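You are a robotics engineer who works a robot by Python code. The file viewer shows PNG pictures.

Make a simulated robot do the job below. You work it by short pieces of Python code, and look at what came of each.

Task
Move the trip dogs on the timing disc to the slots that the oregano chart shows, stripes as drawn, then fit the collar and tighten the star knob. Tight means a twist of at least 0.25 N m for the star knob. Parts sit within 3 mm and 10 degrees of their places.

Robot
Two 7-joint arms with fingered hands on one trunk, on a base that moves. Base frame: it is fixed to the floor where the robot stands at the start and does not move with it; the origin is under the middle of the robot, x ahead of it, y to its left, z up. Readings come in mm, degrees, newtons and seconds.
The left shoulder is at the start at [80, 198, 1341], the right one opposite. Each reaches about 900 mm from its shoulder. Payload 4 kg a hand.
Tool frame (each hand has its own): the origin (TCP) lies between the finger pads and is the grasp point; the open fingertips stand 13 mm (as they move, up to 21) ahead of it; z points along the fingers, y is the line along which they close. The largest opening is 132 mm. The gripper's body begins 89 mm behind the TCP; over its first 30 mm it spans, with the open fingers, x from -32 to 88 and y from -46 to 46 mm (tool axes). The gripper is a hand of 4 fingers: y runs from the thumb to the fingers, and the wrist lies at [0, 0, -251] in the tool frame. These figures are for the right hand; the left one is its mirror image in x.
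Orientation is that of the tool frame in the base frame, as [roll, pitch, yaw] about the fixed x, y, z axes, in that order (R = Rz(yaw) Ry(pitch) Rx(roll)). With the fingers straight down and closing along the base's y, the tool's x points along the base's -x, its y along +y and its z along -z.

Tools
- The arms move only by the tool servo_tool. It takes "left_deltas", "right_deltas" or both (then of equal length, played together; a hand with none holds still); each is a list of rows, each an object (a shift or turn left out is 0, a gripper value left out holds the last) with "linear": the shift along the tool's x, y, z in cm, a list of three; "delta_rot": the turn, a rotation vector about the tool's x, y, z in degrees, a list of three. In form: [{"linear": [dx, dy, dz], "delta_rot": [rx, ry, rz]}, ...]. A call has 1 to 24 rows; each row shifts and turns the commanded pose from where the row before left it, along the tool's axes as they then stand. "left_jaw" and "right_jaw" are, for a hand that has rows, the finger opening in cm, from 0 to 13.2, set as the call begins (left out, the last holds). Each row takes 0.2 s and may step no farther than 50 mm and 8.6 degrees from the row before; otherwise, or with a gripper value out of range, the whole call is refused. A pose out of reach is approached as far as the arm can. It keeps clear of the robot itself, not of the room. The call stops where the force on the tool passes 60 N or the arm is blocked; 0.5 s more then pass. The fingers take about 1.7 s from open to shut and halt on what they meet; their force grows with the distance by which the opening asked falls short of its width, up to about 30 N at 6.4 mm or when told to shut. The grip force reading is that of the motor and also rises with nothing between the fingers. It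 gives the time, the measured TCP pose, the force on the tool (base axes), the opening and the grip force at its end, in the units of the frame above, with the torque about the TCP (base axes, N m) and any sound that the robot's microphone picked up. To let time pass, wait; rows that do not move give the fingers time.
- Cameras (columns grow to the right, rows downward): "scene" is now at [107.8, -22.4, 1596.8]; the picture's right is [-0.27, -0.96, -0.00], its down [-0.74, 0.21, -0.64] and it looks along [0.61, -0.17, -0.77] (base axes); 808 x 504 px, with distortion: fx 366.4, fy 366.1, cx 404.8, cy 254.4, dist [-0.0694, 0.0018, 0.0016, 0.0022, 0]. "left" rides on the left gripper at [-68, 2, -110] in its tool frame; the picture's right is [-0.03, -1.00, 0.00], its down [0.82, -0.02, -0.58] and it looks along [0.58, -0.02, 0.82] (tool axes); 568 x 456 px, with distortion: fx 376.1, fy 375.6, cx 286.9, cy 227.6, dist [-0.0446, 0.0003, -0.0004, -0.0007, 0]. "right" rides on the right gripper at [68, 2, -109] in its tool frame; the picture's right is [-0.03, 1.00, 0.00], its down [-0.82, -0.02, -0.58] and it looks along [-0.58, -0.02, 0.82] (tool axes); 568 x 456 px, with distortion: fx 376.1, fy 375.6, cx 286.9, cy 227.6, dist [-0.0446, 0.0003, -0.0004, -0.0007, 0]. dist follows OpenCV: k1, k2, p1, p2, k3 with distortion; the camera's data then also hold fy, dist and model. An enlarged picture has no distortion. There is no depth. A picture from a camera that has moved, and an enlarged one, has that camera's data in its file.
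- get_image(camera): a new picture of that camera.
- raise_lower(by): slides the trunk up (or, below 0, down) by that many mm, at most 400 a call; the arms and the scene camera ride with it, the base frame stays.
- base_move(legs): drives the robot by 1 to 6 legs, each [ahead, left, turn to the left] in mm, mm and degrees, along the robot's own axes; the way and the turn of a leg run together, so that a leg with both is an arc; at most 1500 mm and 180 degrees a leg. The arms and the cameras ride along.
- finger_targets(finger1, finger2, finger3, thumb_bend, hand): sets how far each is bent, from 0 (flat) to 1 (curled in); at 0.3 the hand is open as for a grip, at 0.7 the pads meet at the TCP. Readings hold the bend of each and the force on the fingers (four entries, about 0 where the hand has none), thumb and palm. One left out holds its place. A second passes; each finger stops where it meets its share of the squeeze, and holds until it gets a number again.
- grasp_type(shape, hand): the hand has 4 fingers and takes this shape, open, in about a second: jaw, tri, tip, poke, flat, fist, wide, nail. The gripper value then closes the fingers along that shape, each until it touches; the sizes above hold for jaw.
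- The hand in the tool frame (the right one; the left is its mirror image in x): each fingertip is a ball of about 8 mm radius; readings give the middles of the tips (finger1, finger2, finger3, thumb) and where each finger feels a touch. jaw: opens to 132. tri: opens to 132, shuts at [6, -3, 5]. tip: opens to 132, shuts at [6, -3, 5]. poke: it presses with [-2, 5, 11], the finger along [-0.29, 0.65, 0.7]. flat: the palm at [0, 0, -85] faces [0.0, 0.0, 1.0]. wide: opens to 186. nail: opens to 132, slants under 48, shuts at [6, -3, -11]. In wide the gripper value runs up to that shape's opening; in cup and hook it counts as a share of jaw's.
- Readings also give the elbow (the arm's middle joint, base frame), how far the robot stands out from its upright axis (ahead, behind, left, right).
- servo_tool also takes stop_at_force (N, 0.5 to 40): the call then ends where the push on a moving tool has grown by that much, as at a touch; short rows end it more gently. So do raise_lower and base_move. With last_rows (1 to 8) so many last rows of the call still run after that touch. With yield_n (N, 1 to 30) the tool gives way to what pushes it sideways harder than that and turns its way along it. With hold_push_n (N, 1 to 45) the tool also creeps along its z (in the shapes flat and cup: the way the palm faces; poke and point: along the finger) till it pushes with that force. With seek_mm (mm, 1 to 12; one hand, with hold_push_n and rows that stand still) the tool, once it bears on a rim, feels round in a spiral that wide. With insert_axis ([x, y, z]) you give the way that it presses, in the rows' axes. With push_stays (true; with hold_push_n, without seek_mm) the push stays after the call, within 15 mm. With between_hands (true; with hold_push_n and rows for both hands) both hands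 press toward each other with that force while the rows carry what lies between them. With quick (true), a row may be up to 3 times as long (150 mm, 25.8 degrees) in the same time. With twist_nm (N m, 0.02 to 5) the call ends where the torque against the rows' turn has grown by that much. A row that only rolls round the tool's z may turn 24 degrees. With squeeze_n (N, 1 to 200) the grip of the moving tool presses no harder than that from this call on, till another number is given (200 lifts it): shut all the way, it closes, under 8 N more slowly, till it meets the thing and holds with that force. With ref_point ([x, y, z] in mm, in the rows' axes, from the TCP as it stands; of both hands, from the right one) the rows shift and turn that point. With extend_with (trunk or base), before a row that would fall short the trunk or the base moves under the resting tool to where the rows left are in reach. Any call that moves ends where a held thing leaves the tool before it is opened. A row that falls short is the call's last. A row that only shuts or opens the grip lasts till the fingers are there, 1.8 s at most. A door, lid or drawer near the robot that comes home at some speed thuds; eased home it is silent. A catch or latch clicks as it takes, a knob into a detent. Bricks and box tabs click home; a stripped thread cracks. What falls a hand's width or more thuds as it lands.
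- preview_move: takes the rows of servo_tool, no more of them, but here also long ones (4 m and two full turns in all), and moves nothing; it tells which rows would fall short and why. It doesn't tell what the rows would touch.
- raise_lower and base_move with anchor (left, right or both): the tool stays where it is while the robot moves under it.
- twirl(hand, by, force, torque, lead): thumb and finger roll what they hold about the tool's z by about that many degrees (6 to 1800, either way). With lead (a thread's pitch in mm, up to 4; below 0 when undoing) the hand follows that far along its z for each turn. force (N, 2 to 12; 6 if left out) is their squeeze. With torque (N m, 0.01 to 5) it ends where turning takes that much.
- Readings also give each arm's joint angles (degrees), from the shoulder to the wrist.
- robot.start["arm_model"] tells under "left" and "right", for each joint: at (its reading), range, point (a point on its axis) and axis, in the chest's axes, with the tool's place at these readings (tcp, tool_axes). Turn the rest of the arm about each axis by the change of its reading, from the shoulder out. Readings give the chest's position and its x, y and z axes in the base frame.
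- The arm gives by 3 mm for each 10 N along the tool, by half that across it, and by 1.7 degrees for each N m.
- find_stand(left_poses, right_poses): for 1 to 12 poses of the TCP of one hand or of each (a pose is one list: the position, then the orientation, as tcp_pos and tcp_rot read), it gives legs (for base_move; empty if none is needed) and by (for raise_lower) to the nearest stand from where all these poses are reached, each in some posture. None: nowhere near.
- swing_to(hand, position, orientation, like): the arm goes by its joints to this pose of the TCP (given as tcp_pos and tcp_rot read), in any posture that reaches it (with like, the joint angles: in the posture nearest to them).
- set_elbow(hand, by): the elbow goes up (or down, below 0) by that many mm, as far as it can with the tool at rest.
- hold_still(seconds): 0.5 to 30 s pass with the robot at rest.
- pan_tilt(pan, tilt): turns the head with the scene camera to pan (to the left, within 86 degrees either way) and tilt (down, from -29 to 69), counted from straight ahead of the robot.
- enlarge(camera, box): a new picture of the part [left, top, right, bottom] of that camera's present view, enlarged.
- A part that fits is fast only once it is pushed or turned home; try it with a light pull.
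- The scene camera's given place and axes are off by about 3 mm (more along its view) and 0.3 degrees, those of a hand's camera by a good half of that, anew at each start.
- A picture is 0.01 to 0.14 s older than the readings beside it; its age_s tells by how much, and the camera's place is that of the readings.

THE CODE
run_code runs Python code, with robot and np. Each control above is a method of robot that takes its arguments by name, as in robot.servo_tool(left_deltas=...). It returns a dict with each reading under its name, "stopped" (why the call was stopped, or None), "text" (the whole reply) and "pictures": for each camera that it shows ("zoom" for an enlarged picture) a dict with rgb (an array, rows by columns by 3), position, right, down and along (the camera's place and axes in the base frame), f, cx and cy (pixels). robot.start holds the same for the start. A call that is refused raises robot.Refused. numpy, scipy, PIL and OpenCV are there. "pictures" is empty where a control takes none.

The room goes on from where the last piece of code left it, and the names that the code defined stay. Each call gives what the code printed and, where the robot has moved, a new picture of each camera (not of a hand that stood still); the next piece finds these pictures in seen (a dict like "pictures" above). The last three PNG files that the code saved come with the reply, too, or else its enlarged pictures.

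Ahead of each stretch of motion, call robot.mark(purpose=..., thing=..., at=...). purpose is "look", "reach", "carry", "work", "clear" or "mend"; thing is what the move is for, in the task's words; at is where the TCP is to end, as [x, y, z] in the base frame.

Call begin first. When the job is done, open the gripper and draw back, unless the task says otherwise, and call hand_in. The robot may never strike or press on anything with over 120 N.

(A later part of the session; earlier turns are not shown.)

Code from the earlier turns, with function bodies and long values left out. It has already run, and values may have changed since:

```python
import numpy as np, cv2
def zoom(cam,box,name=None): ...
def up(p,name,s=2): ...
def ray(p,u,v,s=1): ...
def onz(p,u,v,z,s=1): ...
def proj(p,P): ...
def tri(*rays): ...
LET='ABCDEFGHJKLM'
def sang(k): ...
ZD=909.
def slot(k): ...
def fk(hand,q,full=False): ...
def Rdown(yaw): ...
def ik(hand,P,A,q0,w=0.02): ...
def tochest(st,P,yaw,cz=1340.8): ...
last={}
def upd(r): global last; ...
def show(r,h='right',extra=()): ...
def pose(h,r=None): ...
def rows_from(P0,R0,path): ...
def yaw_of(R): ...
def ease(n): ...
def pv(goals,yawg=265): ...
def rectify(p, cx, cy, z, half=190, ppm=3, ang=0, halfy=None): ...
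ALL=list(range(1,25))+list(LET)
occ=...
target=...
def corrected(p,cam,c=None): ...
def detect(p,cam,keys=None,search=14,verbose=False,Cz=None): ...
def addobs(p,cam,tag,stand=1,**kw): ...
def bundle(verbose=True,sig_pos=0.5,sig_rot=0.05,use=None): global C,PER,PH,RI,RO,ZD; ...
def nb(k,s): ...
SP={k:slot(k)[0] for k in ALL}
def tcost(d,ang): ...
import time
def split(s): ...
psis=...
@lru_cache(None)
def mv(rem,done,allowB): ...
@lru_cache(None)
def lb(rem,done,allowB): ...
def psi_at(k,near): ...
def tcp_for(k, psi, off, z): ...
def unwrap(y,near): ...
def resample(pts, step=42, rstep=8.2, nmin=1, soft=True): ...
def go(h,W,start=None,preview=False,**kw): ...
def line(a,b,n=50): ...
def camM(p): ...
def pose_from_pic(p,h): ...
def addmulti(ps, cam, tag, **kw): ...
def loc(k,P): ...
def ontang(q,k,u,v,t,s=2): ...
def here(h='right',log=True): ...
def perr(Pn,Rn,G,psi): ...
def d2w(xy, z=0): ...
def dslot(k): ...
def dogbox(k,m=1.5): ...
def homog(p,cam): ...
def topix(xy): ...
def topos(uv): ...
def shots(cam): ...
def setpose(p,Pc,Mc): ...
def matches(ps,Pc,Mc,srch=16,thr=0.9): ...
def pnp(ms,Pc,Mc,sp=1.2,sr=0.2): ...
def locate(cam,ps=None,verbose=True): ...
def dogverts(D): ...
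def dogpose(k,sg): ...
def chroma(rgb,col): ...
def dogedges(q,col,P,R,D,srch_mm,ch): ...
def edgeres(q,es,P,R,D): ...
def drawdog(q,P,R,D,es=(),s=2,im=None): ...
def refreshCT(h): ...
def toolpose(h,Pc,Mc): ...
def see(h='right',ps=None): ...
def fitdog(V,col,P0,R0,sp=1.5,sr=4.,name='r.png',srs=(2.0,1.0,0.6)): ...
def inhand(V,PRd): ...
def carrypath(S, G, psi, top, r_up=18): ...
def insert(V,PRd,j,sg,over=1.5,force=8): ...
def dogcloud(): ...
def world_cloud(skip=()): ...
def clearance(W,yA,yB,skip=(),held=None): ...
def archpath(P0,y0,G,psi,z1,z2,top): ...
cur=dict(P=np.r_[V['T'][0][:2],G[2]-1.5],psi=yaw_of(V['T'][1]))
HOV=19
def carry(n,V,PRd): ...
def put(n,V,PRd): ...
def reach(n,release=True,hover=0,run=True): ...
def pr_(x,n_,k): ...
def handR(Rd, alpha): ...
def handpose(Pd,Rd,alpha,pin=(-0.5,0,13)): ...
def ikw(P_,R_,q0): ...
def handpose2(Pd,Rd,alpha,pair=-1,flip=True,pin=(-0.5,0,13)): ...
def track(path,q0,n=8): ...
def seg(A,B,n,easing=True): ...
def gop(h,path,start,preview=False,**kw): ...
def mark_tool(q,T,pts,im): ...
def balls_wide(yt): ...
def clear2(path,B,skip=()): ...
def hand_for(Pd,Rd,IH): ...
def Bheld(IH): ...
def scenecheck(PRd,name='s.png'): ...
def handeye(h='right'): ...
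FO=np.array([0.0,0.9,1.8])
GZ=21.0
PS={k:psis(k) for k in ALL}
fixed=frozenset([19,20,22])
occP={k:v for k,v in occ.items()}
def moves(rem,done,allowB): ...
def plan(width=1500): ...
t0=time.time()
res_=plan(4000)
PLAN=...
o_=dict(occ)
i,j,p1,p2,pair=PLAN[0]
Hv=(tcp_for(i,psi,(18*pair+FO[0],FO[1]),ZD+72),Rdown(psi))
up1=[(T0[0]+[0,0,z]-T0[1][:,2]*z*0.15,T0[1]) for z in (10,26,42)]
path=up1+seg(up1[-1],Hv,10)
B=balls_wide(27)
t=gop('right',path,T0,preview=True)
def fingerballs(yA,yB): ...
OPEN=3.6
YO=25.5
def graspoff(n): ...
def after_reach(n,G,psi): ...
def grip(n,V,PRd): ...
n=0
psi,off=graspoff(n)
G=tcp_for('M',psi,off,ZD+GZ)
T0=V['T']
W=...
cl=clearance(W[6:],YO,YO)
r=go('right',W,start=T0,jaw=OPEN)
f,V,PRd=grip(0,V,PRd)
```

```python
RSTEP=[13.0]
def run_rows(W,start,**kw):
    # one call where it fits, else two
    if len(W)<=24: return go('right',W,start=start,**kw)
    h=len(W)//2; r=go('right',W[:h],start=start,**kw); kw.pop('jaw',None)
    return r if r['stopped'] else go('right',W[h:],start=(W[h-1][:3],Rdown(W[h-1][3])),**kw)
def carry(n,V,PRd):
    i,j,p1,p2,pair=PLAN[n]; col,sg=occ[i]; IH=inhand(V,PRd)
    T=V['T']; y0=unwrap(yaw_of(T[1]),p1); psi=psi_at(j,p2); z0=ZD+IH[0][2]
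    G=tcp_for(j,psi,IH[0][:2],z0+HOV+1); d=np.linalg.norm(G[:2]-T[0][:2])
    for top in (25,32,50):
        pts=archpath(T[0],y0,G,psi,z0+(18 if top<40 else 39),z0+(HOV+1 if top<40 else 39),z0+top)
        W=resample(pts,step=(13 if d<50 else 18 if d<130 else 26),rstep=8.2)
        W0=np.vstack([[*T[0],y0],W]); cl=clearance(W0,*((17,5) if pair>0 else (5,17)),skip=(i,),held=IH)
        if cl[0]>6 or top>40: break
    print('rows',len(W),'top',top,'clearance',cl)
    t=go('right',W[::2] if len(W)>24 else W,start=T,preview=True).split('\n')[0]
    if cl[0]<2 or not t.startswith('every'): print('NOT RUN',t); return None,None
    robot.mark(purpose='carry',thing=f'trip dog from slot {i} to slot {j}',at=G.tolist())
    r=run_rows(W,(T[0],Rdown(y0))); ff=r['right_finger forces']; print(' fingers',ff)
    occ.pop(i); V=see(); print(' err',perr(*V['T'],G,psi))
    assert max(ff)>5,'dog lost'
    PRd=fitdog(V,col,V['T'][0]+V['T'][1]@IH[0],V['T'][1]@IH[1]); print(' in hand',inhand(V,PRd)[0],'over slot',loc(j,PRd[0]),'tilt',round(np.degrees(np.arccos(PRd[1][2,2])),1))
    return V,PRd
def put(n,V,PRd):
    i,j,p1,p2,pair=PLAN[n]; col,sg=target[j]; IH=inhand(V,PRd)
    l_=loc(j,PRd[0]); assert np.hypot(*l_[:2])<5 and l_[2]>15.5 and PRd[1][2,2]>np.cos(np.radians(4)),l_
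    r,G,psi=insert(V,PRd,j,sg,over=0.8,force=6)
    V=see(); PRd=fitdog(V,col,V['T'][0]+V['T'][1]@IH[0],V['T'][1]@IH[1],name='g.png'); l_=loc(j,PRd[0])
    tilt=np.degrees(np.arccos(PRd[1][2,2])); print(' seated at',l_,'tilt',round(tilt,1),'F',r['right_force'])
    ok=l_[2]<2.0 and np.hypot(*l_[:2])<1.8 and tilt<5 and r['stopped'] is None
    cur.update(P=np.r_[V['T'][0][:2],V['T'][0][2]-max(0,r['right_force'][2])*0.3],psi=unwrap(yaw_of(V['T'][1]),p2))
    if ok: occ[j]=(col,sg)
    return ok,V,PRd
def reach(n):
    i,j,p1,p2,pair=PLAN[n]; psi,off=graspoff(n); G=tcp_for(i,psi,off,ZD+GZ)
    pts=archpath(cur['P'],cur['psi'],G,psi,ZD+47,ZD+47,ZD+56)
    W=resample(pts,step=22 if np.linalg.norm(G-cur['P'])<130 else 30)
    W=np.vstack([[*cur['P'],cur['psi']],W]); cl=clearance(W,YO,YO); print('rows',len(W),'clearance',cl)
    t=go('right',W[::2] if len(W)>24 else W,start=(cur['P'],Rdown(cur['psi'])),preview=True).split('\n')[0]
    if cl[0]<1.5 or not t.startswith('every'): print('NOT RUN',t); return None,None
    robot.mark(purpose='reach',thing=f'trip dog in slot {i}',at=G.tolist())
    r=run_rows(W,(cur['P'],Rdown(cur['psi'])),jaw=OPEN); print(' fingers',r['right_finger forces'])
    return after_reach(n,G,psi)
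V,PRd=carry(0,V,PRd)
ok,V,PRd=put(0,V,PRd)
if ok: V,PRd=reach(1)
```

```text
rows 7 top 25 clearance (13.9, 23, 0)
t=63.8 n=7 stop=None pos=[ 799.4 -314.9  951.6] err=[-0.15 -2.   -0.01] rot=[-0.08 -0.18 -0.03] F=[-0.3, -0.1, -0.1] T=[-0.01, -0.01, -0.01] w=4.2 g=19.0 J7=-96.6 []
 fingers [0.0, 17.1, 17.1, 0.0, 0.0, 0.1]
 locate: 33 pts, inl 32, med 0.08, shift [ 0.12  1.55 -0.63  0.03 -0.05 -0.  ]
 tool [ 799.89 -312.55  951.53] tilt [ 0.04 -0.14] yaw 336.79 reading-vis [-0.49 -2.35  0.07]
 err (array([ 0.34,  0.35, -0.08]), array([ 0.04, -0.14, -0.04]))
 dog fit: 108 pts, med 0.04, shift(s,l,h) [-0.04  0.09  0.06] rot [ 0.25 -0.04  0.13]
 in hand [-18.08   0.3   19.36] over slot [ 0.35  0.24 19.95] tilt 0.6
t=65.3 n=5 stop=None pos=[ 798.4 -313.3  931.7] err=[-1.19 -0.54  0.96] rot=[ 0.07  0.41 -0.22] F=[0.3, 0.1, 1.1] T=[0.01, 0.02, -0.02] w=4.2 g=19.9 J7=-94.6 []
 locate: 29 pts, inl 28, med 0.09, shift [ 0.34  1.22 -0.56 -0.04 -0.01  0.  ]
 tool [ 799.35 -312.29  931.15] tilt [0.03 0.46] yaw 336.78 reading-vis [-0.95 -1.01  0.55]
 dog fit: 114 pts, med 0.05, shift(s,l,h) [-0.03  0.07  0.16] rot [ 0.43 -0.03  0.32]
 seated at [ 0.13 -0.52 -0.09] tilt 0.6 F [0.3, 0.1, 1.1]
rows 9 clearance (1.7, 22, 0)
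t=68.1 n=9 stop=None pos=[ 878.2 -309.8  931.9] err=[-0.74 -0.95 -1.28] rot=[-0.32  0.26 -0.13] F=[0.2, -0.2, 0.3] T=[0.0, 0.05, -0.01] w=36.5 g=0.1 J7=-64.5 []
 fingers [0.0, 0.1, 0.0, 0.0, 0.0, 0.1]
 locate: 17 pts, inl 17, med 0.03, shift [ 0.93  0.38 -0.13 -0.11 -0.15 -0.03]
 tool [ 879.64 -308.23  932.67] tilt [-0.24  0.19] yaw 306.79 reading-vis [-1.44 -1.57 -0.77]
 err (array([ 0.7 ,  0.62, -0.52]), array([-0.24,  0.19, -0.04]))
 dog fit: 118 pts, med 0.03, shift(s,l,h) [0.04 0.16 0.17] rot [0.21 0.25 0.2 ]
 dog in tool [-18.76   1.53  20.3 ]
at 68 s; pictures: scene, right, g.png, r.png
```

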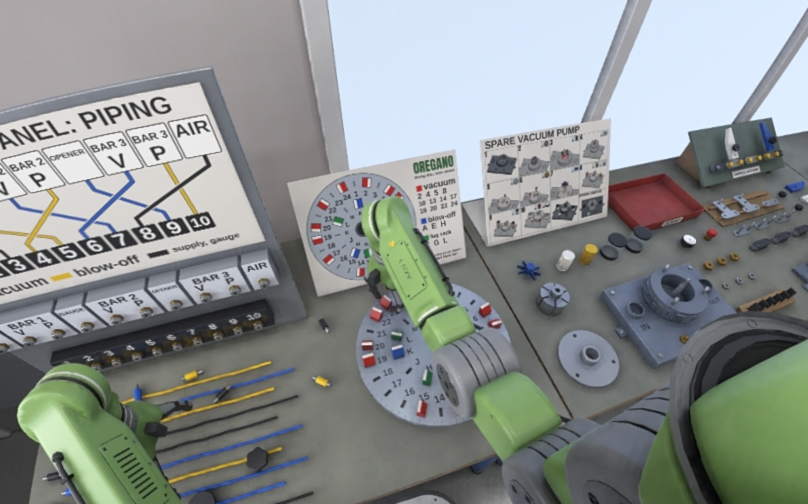

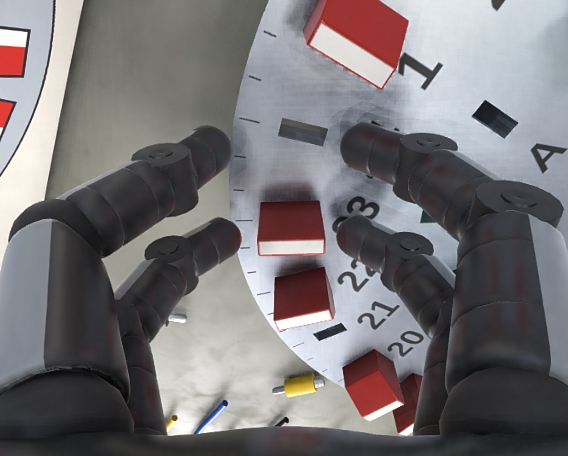

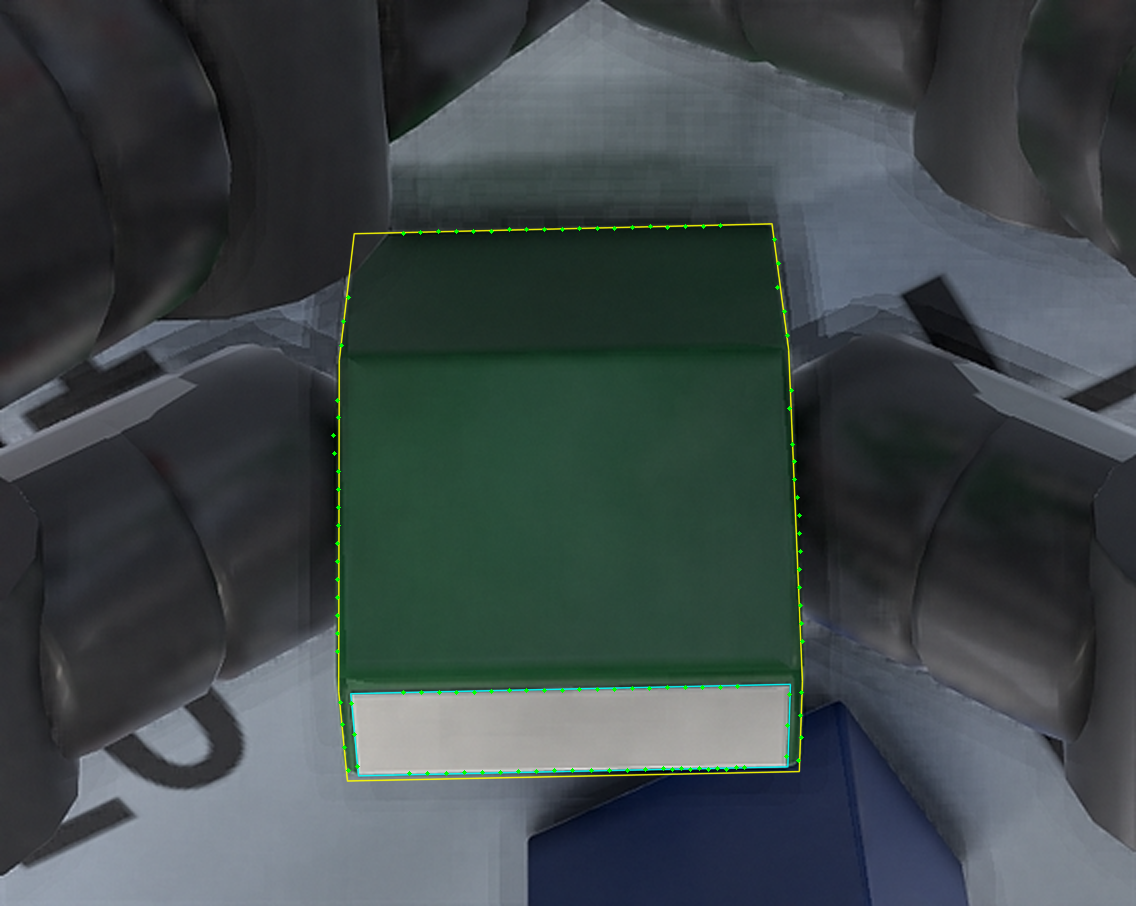

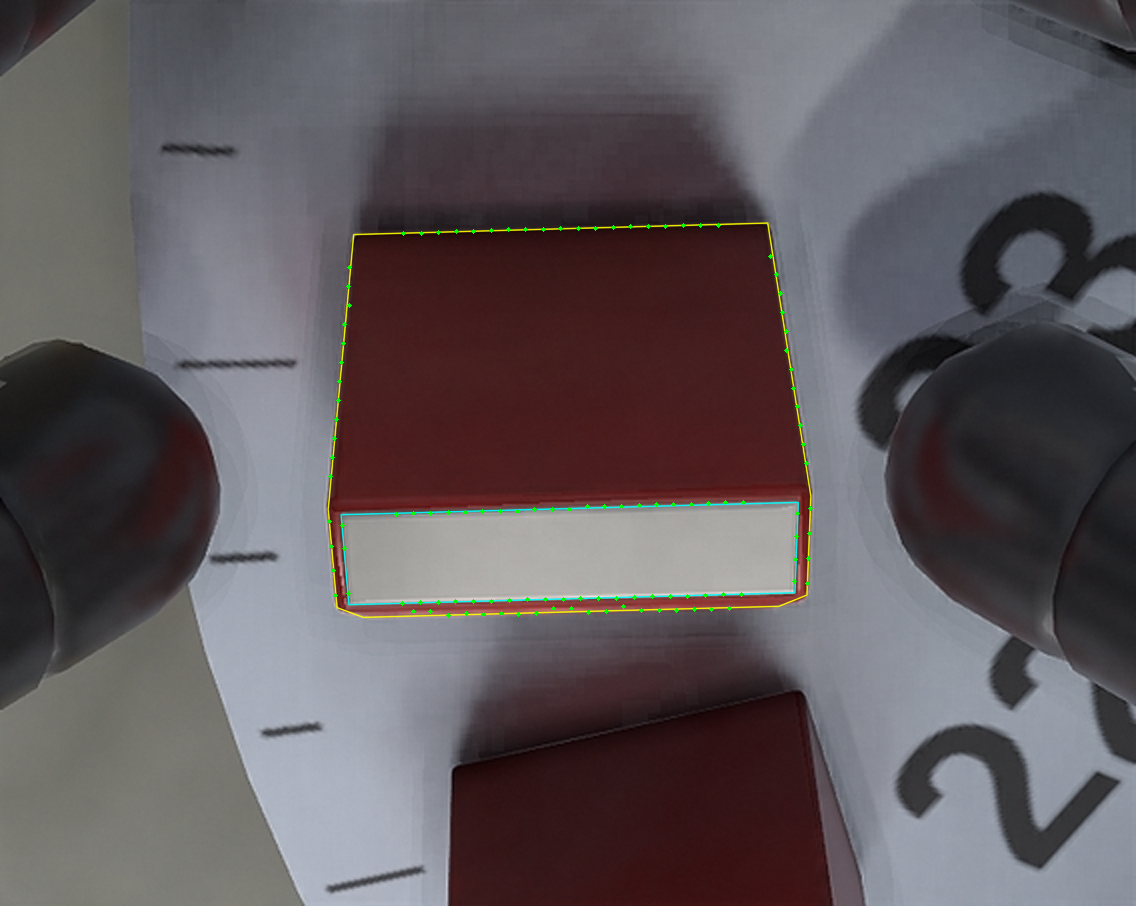

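```python
def step(n,V,PRd,nxt=True):
    f,V,PRd=grip(n,V,PRd)
    if min(f)<8: print('WEAK GRIP'); return V,PRd,'grip'
    V2,P2=carry(n,V,PRd)
    if V2 is None: return V,PRd,'gripped'
    ok,V,PRd=put(n,V2,P2)
    if not ok: print('NOT SEATED'); return V,PRd,'put'
    if not nxt: return V,PRd,'seated'
    V2,P2=reach(n+1)
    if V2 is None: return V,PRd,'seated'
    return V2,P2,'ready'
V,PRd,state=step(1,V,PRd); print(state)
```

```text
grip t 73.3 [0.1, 17.0, 16.9, 0.0, 0.0, 0.1] w 4.4 g 20.1 F [-0.09, -0.07, -0.11] [[18.5, 5.3, 4.9], [-17.9, 17.9, 4.4], [-18.2, -16.1, 3.8], [18.1, -5.1, 4.4]] [None, [-18.2, 12.8, 3.9], [-18.2, -11.5, 4.0], None]
 locate: 13 pts, inl 13, med 0.06, shift [ 0.75  0.17 -0.23 -0.03 -0.15 -0.07]
 tool [ 879.61 -308.09  932.68] tilt [-0.15  0.09] yaw 306.84 reading-vis [-1.31 -1.51 -0.68]
 dog fit: 102 pts, med 0.03, shift(s,l,h) [-0.18 -0.12  1.1 ] rot [ 0.97  0.39 -0.31]
 gripped [-18.9    1.53  19.21] [ 0.3  -0.28  1.28] tilt 1.3
rows 15 top 50 clearance (11.2, 22, 3)
t=76.8 n=15 stop=None pos=[ 647.4 -281.1  952.3] err=[-1.6  -3.47  0.91] rot=[0.02 0.14 0.07] F=[0.7, 0.0, 0.0] T=[-0.01, 0.01, -0.01] w=4.4 g=20.1 J7=24.6 []
 fingers [0.0, 17.1, 17.0, 0.1, 0.1, 0.0]
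 locate: 10 pts, inl 10, med 0.05, shift [ 0.93  1.07 -0.65  0.04 -0.02 -0.01]
 tool [ 647.84 -279.24  952.69] tilt [-0.03  0.26] yaw 217.03 reading-vis [-0.44 -1.86 -0.39]
 err (array([-1.16, -1.6 ,  1.3 ]), array([-0.03,  0.26,  0.2 ]))
 dog fit: 114 pts, med 0.08, shift(s,l,h) [-0.37 -0.16 -0.72] rot [-0.41 -0.49  0.32]
 in hand [-19.16   1.77  19.93] over slot [-0.23 -1.71 20.5 ] tilt 0.8
t=78.3 n=5 stop=None pos=[ 649.3 -279.2  931.9] err=[ 0.46 -1.31  0.59] rot=[-0.1  -0.2  -0.03] F=[-0.1, 0.4, 1.1] T=[0.01, 0.02, 0.01] w=4.5 g=19.6 J7=29.7 []
 locate: 12 pts, inl 12, med 0.05, shift [ 0.92  1.39 -0.74  0.04  0.02  0.04]
 tool [ 648.74 -278.07  931.27] tilt [-0.11 -0.18] yaw 216.61 reading-vis [ 0.56 -1.13  0.63]
 dog fit: 118 pts, med 0.10, shift(s,l,h) [-0.09  0.08  0.04] rot [-0.53  0.36 -0.16]
 seated at [-0.05  0.   -0.78] tilt 0.9 F [-0.1, 0.4, 1.1]
rows 9 clearance (3.6, 17, 1)
t=81.2 n=9 stop=None pos=[ 668.3 -367.3  933.2] err=[-0.54 -1.94  0.02] rot=[-0.05  0.13  0.07] F=[-1.0, 0.1, 0.4] T=[0.0, 0.0, 0.0] w=35.4 g=0.1 J7=-14.0 []
 fingers [0.1, 0.0, 0.1, 0.0, 0.0, 0.0]
 locate: 25 pts, inl 25, med 0.08, shift [ 0.46  0.87 -0.39  0.01  0.11 -0.04]
 tool [ 668.54 -365.86  933.16] tilt [-0.07  0.14] yaw 246.79 reading-vis [-0.24 -1.44  0.04]
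 err (array([-0.3 , -0.5 , -0.02]), array([-0.07,  0.14, -0.04]))
 dog fit: 111 pts, med 0.03, shift(s,l,h) [-0.05 -0.16  0.02] rot [-0.16 -0.6  -0.09]
 dog in tool [-17.91   0.6   20.93]
ready
at 81 s; pictures: scene, right, g.png, r.png
```

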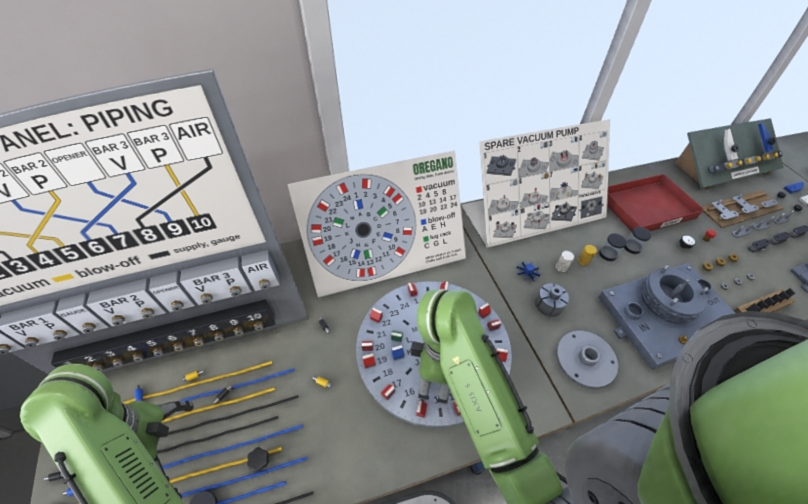

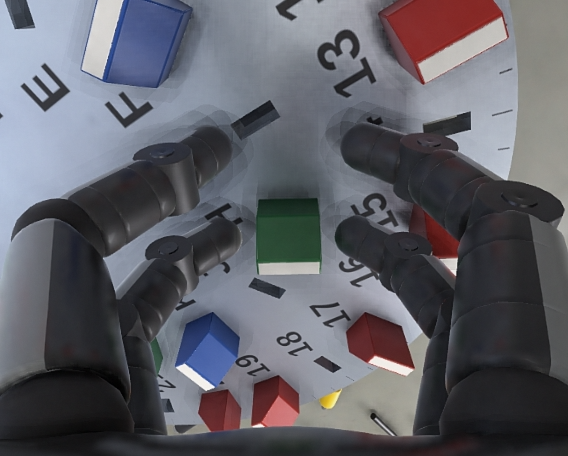

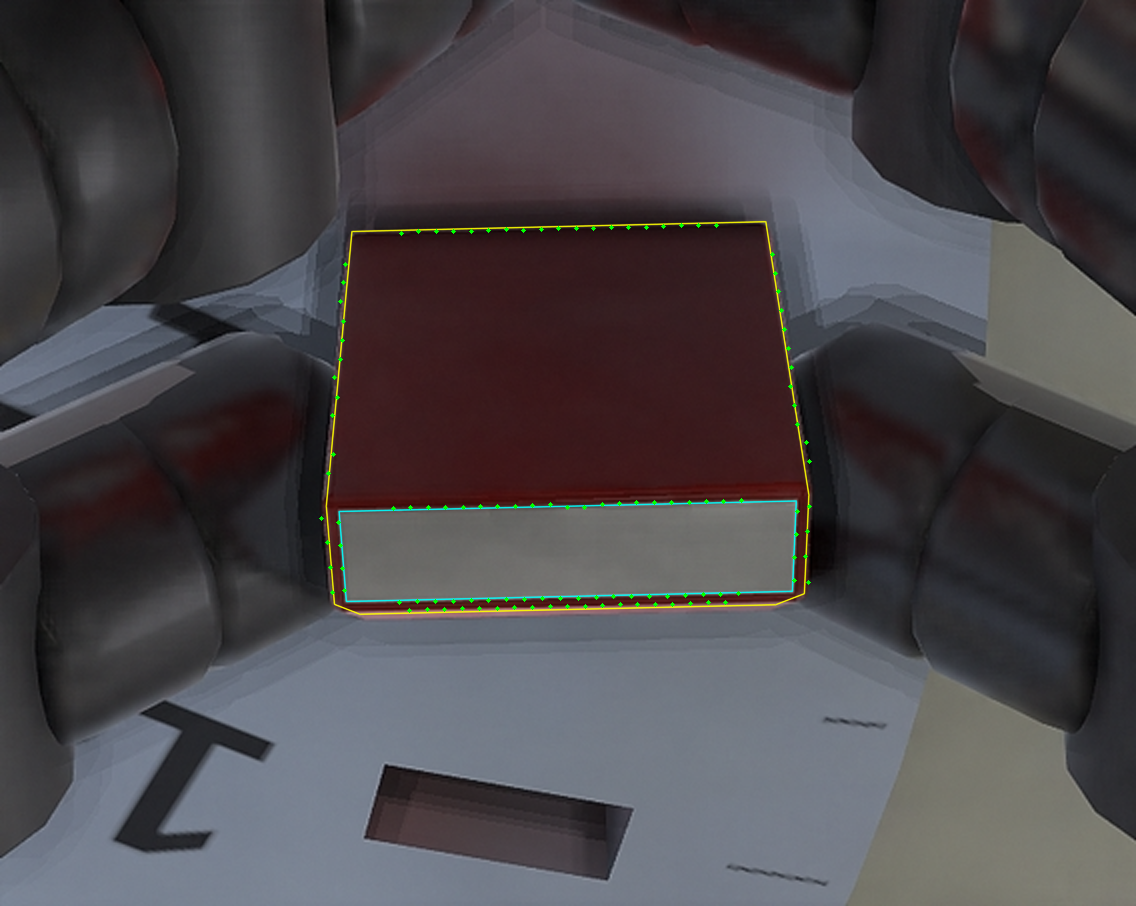

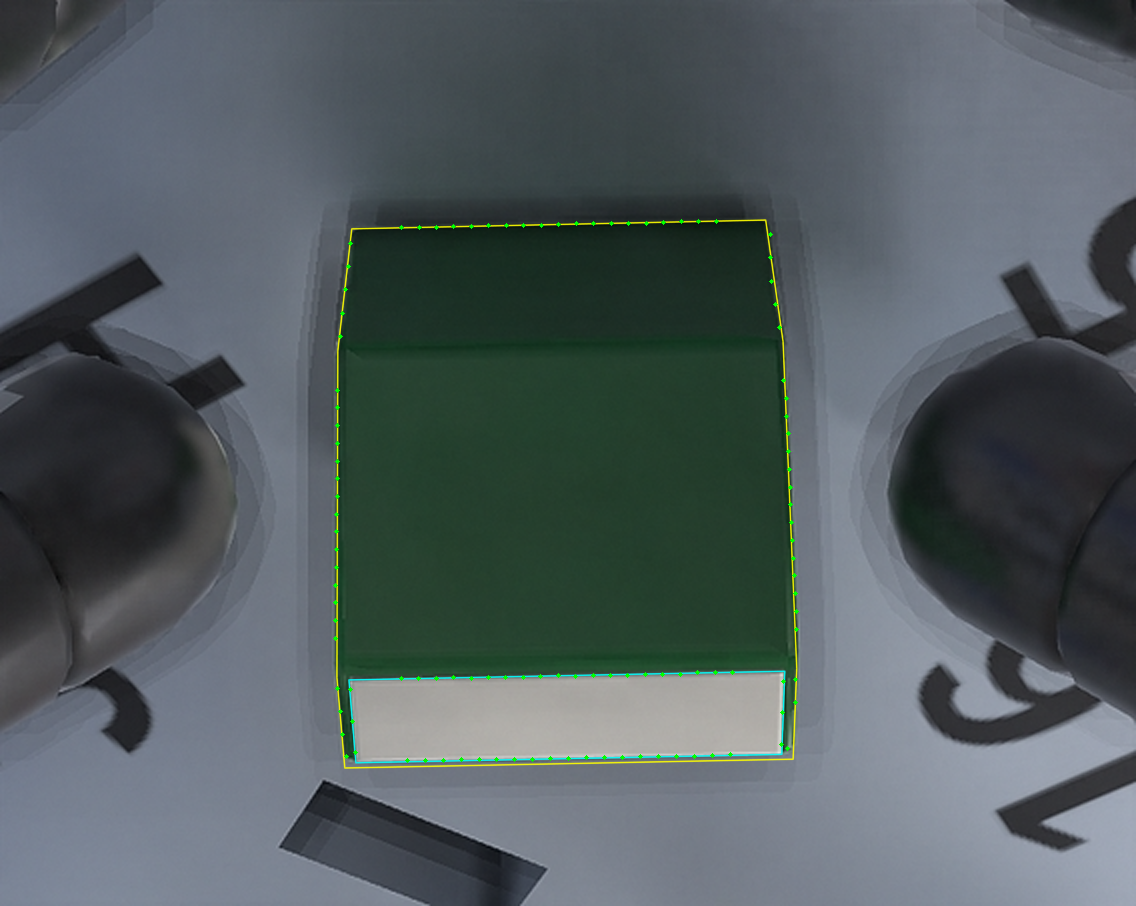

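```python
V,PRd,state=step(2,V,PRd); print(state)
```

```text
grip t 83.3 [0.1, 17.5, 17.8, 0.1, 0.1, 0.0] w 6.3 g 20.4 F [0.02, 0.08, 0.15] [[17.9, 6.6, 4.2], [-18.5, 16.6, 3.8], [-17.6, -16.2, 4.2], [18.6, -4.8, 4.2]] [None, [-17.8, 12.0, 3.9], [-18.4, -11.7, 4.8], None]
 locate: 24 pts, inl 24, med 0.08, shift [ 0.52  0.8  -0.27  0.03  0.21 -0.02]
 tool [ 668.22 -365.88  933.29] tilt [-0.04  0.2 ] yaw 246.76 reading-vis [-0.12 -1.42  0.01]
 dog fit: 100 pts, med 0.04, shift(s,l,h) [-0.04  0.61  1.36] rot [-0.48 -0.02 -0.01]
 gripped [-17.99   0.8   19.7 ] [0.31 0.03 1.37] tilt 0.9
rows 21 top 25 clearance (13.1, 15, 0)
t=92.6 n=21 stop=None pos=[ 666.1 -373.8  951.8] err=[ 0.3  -0.2  -0.08] rot=[-0.12  0.19  0.07] F=[0.3, 0.7, -1.4] T=[-0.04, -0.03, 0.02] w=5.9 g=19.7 J7=120.7 []
 fingers [0.0, 17.6, 17.6, 0.0, 0.0, 0.0]
 locate: 27 pts, inl 27, med 0.08, shift [ 0.33 -0.28 -0.46 -0.04  0.14  0.02]
 tool [ 665.23 -373.03  952.41] tilt [-0.17  0.27] yaw 97.09 reading-vis [ 0.87 -0.77 -0.61]
 err (array([-0.57,  0.57,  0.52]), array([-0.17,  0.27,  0.26]))
 dog fit: 105 pts, med 0.05, shift(s,l,h) [-0.19  0.05  0.31] rot [ 0.52 -0.34  0.55]
 in hand [-17.87   0.97  19.4 ] over slot [ 0.34  0.71 20.86] tilt 1.3
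t=96.9 n=5 stop=None pos=[ 667.3 -375.6  931.6] err=[ 1.48 -1.97  0.82] rot=[ 0.15 -0.49 -0.2 ] F=[0.6, 0.1, 2.8] T=[-0.11, -0.03, 0.01] w=6.3 g=20.4 J7=127.3 []
 locate: 20 pts, inl 20, med 0.11, shift [-0.32  0.7  -0.63  0.1  -0.   -0.04]
 tool [ 666.02 -373.61  931.56] tilt [ 0.12 -0.38] yaw 96.08 reading-vis [ 1.28 -1.99  0.04]
 dog fit: 99 pts, med 0.05, shift(s,l,h) [0.03 0.07 0.35] rot [0.33 0.06 0.47]
 seated at [-0.44  0.08  0.31] tilt 1.0 F [0.6, 0.1, 2.8]
rows 9 clearance (4.4, 'G', 0)
t=104.3 n=9 stop=None pos=[ 697.4 -447.5  932.2] err=[ 2.28 -1.   -0.98] rot=[ 0.14 -0.02 -0.03] F=[0.4, 0.5, 0.6] T=[0.04, 0.0, -0.03] w=35.2 g=0.0 J7=84.9 []
 fingers [0.0, 0.0, 0.0, 0.0, 0.0, 0.0]
 locate: 21 pts, inl 21, med 0.06, shift [-0.31 -0.87 -0.74 -0.02  0.22 -0.04]
 tool [ 695.52 -447.57  933.58] tilt [0.01 0.11] yaw 126.71 reading-vis [ 1.88  0.07 -1.38]
 err (array([ 0.4 , -1.06,  0.4 ]), array([ 0.01,  0.11, -0.12]))
 dog fit: 101 pts, med 0.02, shift(s,l,h) [0.03 0.1  0.22] rot [-0.1  -0.43  0.07]
 dog in tool [19.74  1.29 21.2 ]
ready
at 104 s; pictures: scene, right, g.png, r.png
```

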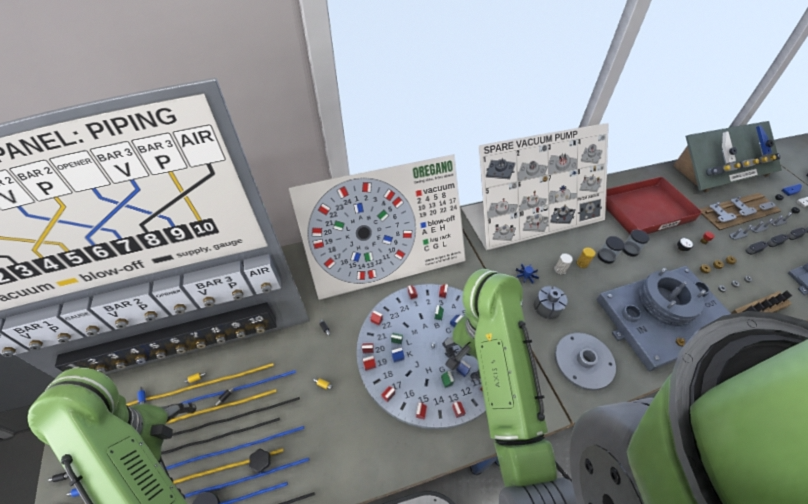

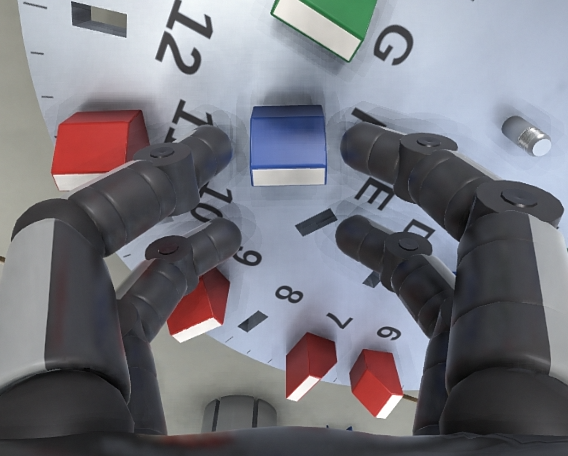

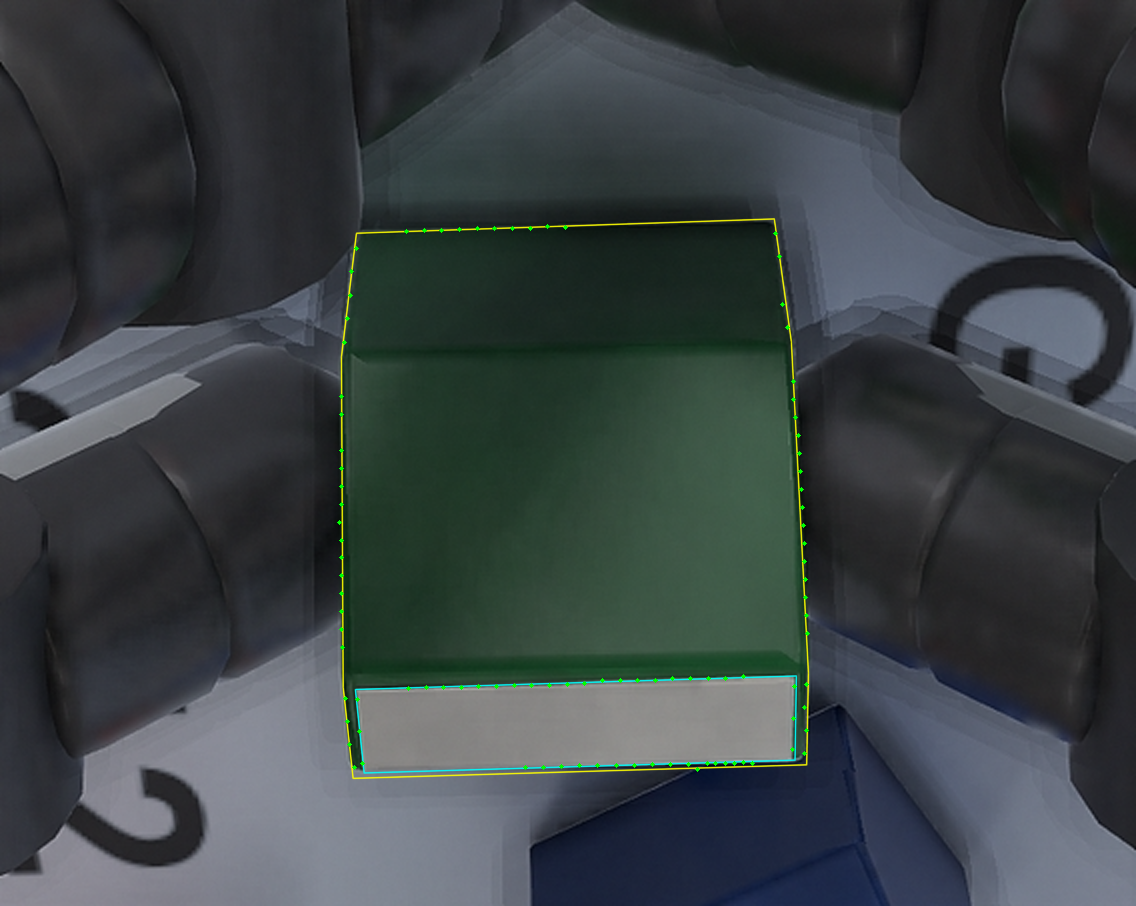

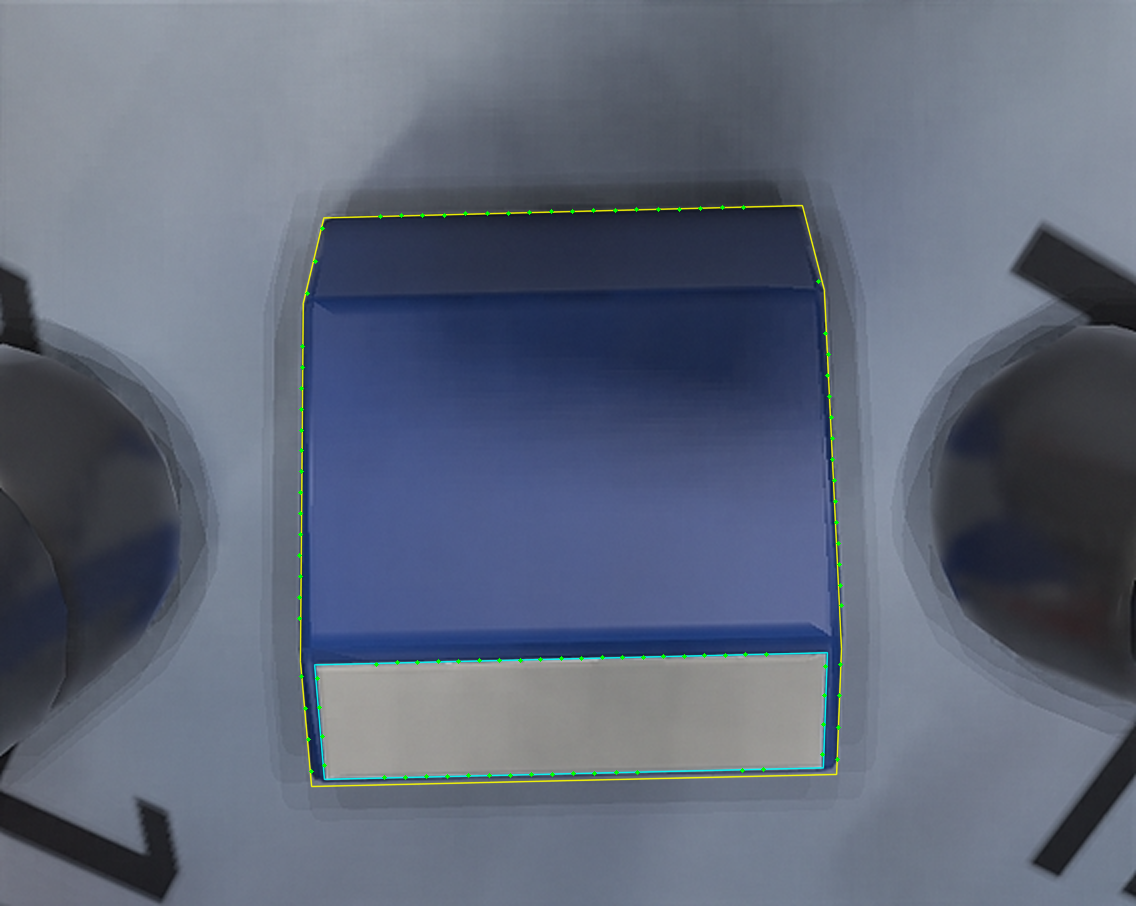

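```python
f,V,PRd=grip(3,V,PRd); print(f,last['right_bend'])
```

```text
grip t 105.4 [0.5, 0.0, 0.1, 0.1, 0.7, 0.1] w 15.7 g 0.2 F [-0.21, -0.21, 0.17] [[18.1, 20.7, 4.8], [-18.6, 13.2, 4.8], [-18.0, -12.7, 4.9], [18.5, -17.9, 6.1]] [[18.0, 12.8, 4.4], None, None, [17.6, -11.0, 5.2]]
 locate: 20 pts, inl 19, med 0.08, shift [-0.32 -0.71 -0.78 -0.06  0.25 -0.04]
 tool [ 695.11 -447.49  933.68] tilt [-0.04  0.11] yaw 126.7 reading-vis [ 1.89  0.09 -1.38]
 dog fit: 92 pts, med 0.02, shift(s,l,h) [-0.08  0.49 -0.07] rot [0.05 0.05 0.05]
 gripped [19.54  2.08 21.36] [-0.58 -0.04  0.15] tilt 0.4
(0.5, 0.1) [0.62, 0.67, 0.67, 0.65]
at 105 s; pictures: scene, right, r.png
```

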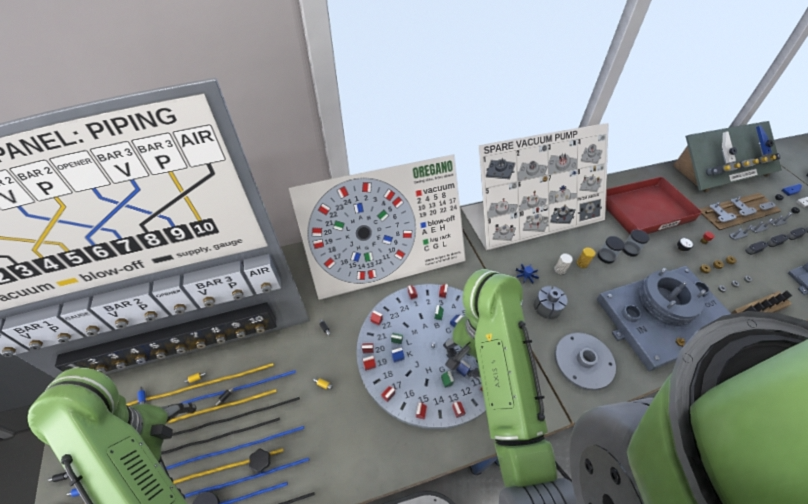

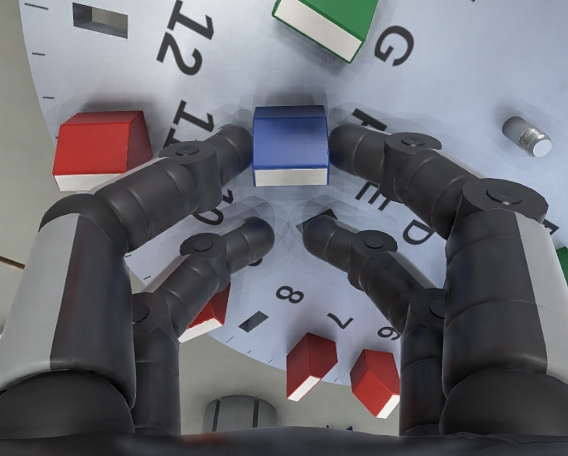

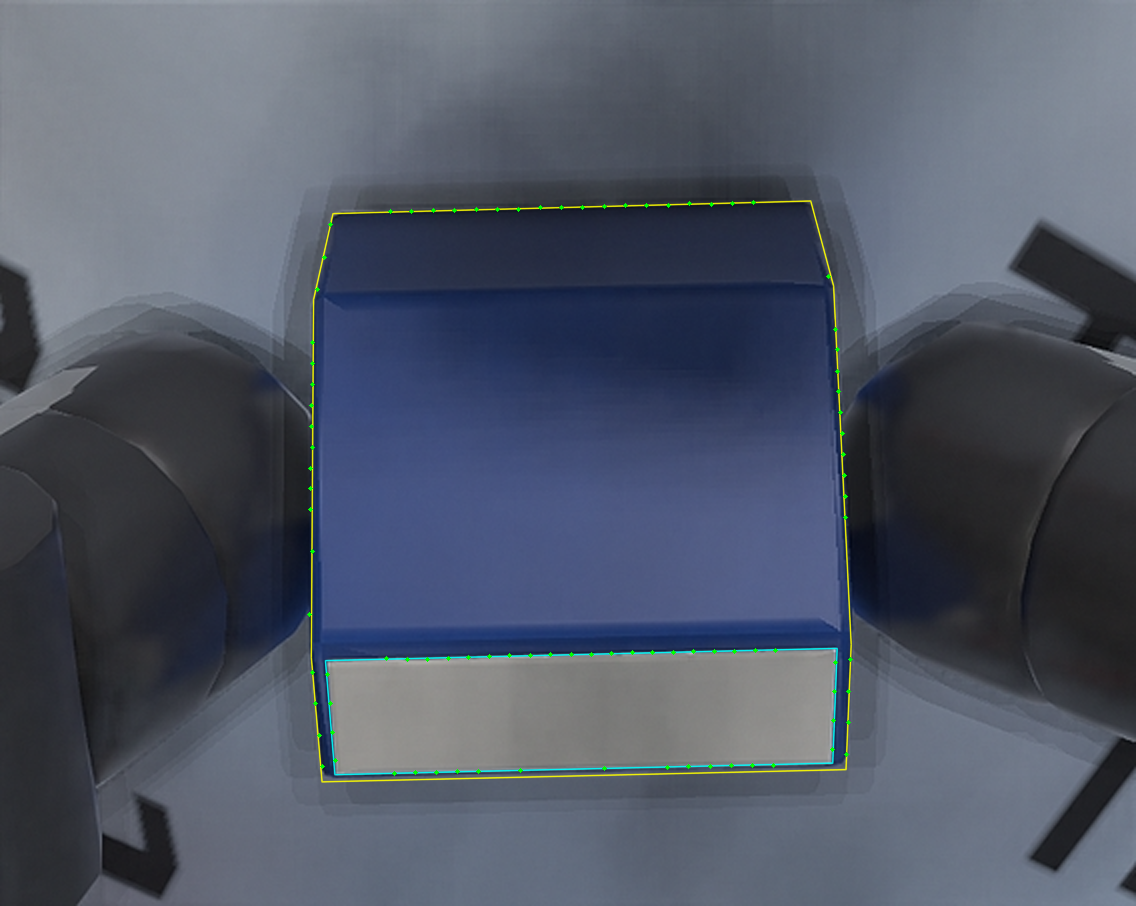

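```python
r=upd(robot.servo_tool(right_deltas=[{}]*4)); show(r,extra=('finger forces','fingertips','touch','mean force'))
V=see(); PRd=fitdog(V,'b',*PRd); print(' gripped',inhand(V,PRd)[0],loc('F',PRd[0]),'tilt',round(np.degrees(np.arccos(PRd[1][2,2])),1))
```

```text
t 106.3 stop None right [695.2, -448.6, 933.5] [179.9, -0.1, 126.8] F [-1.5, -0.4, 0.2] T [-0.02, 0.05, 0.03] w 12.4 g 19.8
    finger forces [17.2, 0.0, 0.1, 0.0, 18.1, 0.0]
    fingertips [[18.2, 19.1, 4.9], [-17.6, 4.6, 3.5], [-17.5, -5.6, 4.1], [18.7, -14.9, 4.1]]
    touch [[18.6, 13.7, 4.3], None, None, [18.3, -9.3, 5.6]]
    mean force [-0.32, -0.3, -0.27]
 locate: 18 pts, inl 18, med 0.07, shift [ 0.82 -0.14 -0.97 -0.01  0.26  0.02]
 tool [ 695.01 -447.69  933.58] tilt [-0.08  0.19] yaw 126.71 reading-vis [ 0.19 -0.91 -0.08]
 dog fit: 99 pts, med 0.02, shift(s,l,h) [0.04 0.17 1.33] rot [-1.29 -0.1  -0.35]
 gripped [19.58  2.19 19.91] [-0.46 -0.09  1.49] tilt 1.4
at 106 s; pictures: scene, right, r.png
```

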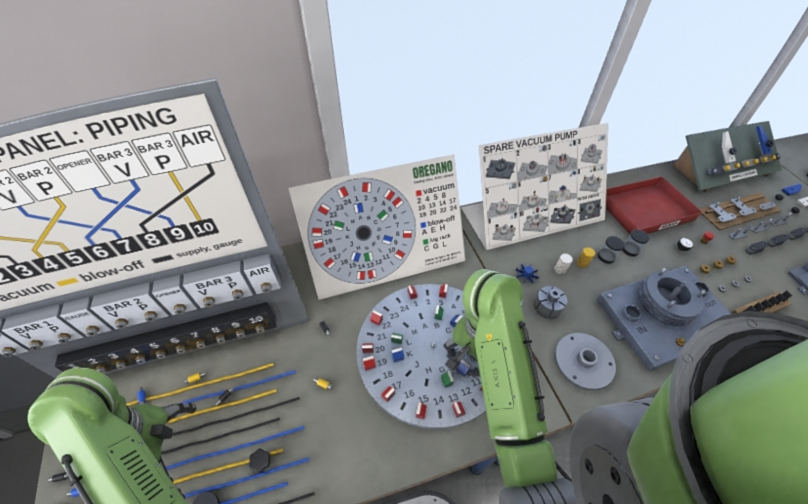

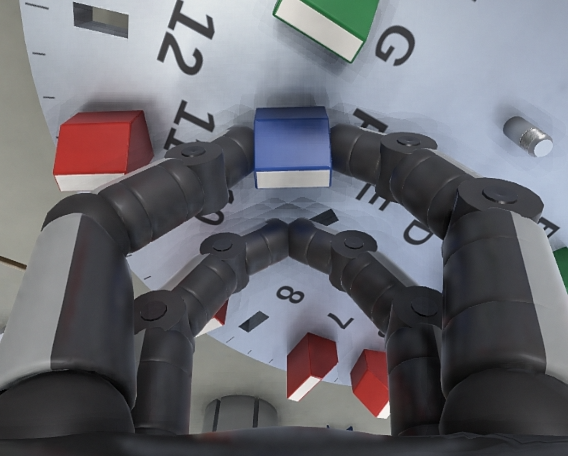

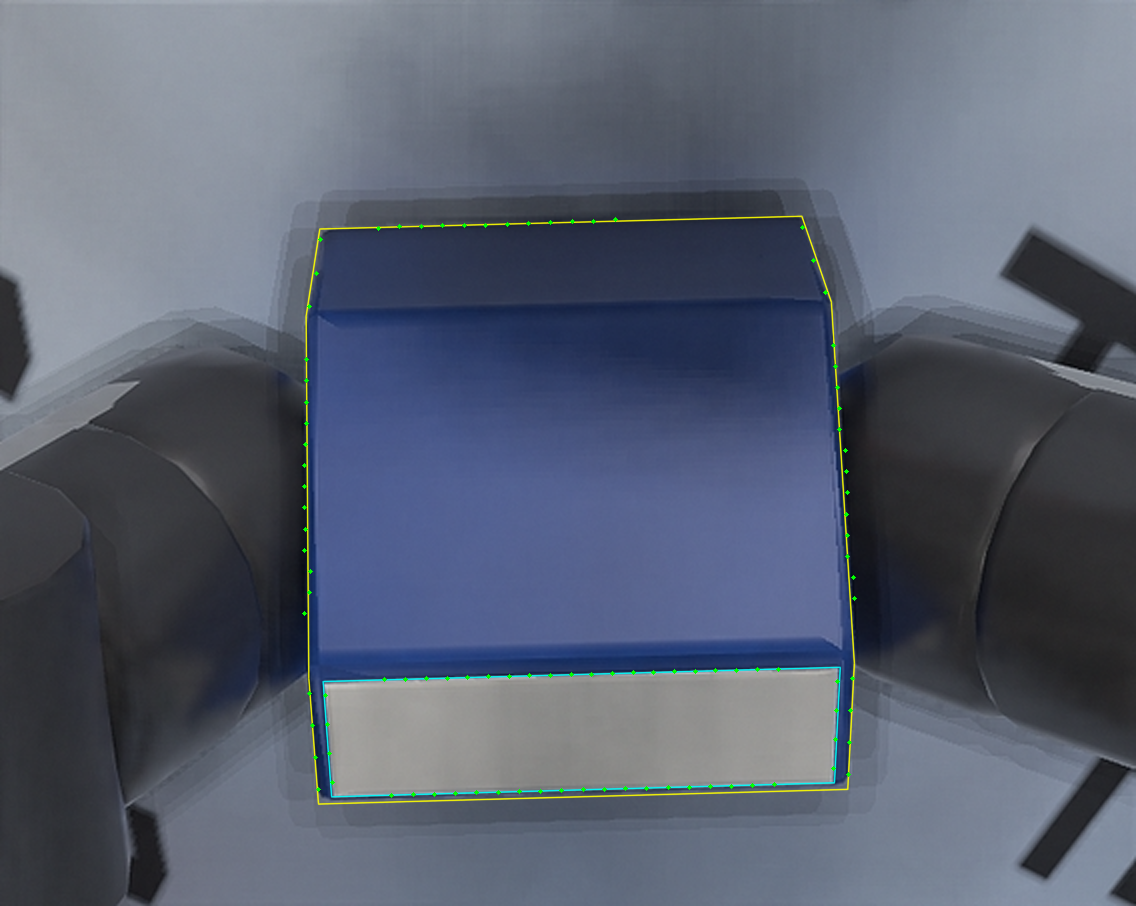

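```python
def grip(n,V,PRd):
    i,j,p1,p2,pair=PLAN[n]; IH=inhand(V,PRd); T=V['T']; psi,off=graspoff(n); d=IH[0]-[off[0],off[1],GZ]
    assert abs(d[0])<2.6 and abs(d[1])<2.8 and abs(d[2])<2.6,d
    robot.mark(purpose='reach',thing=f'trip dog in slot {i}',at=T[0].tolist())
    r=upd(robot.servo_tool(right_deltas=[{}]*(6 if pair>0 else 1),right_jaw=0,squeeze_n=20))
    F_=lambda r:(lambda ff:(ff[1],ff[2]) if pair<0 else (ff[0],ff[4]))(r['right_finger forces'])
    if min(F_(r))<12: r=upd(robot.servo_tool(right_deltas=[{}]*4))
    print(' grip t',r['t'],r['right_finger forces'],'w',r['right_width'],'g',r['right_grasp_force'],'F',r['right_mean force'])
    V=see(); PRd=fitdog(V,occ[i][0],*PRd); print(' gripped',inhand(V,PRd)[0],loc(i,PRd[0]),'tilt',round(np.degrees(np.arccos(PRd[1][2,2])),1))
    return F_(r),V,PRd
V,PRd=carry(3,V,PRd)
ok,V,PRd=put(3,V,PRd)
if ok: V,PRd=reach(4)
```

```text
rows 19 top 50 clearance (11.7, 'G', 6)
t=110.8 n=19 stop=None pos=[ 684.8 -332.7  951.4] err=[ 0.3  -0.65 -0.7 ] rot=[ 0.16 -0.39  0.17] F=[-1.2, -0.3, 0.6] T=[-0.01, 0.01, -0.03] w=12.8 g=19.9 J7=-7.1 []
 fingers [18.2, 0.0, 0.1, 0.1, 18.3, 0.1]
 locate: 14 pts, inl 14, med 0.10, shift [ 0.12  0.49 -1.15  0.07  0.2   0.1 ]
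 tool [ 685.38 -331.59  951.37] tilt [ 0.32 -0.34] yaw 246.99 reading-vis [-0.58 -1.11  0.03]
 err (array([ 0.88,  0.47, -0.73]), array([ 0.32, -0.34,  0.17]))
 dog fit: 81 pts, med 0.07, shift(s,l,h) [-0.16  0.27  0.46] rot [0.33 0.01 0.3 ]
 in hand [19.74  2.54 19.46] over slot [-0.4   0.75 19.57] tilt 1.4
t=112.2 n=5 stop=None pos=[ 685.7 -332.4  932.4] err=[ 0.82 -0.31  1.56] rot=[-0.09  0.04  0.07] F=[0.2, 0.4, 0.2] T=[-0.02, 0.02, 0.02] w=12.8 g=20.0 J7=-4.5 []
 locate: 14 pts, inl 14, med 0.05, shift [ 1.24 -0.5  -1.79  0.1   0.32  0.12]
 tool [ 685.23 -331.73  932.43] tilt [0.05 0.27] yaw 246.71 reading-vis [ 0.47 -0.67 -0.03]
 dog fit: 99 pts, med 0.03, shift(s,l,h) [ 0.01 -0.05 -0.04] rot [-0.33  0.55 -0.24]
 seated at [-0.19  0.29  0.79] tilt 0.9 F [0.2, 0.4, 0.2]
rows 10 clearance (2.5, 'H', 1)
t=115.6 n=10 stop=None pos=[ 784.3 -460.7  932.7] err=[-0.98 -1.25 -0.48] rot=[-0.36 -0.02 -0.13] F=[0.6, 0.0, 0.1] T=[0.02, -0.01, 0.01] w=36.5 g=0.1 J7=2.1 []
 fingers [0.0, 0.0, 0.1, 0.0, 0.1, 0.0]
 locate: 22 pts, inl 22, med 0.09, shift [ 1.12 -0.38 -1.02 -0.02 -0.12  0.01]
 tool [ 785.55 -460.36  932.71] tilt [-0.31 -0.13] yaw 216.77 reading-vis [-1.25 -0.34 -0.01]
 err (array([ 0.27, -0.91, -0.48]), array([-0.31, -0.13, -0.06]))
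 dog fit: 117 pts, med 0.08, shift(s,l,h) [-0.27  0.09 -0.58] rot [ 0.28  0.12 -0.13]
 dog in tool [-19.46   1.77  21.06]
at 116 s; pictures: scene, right, g.png, r.png
```

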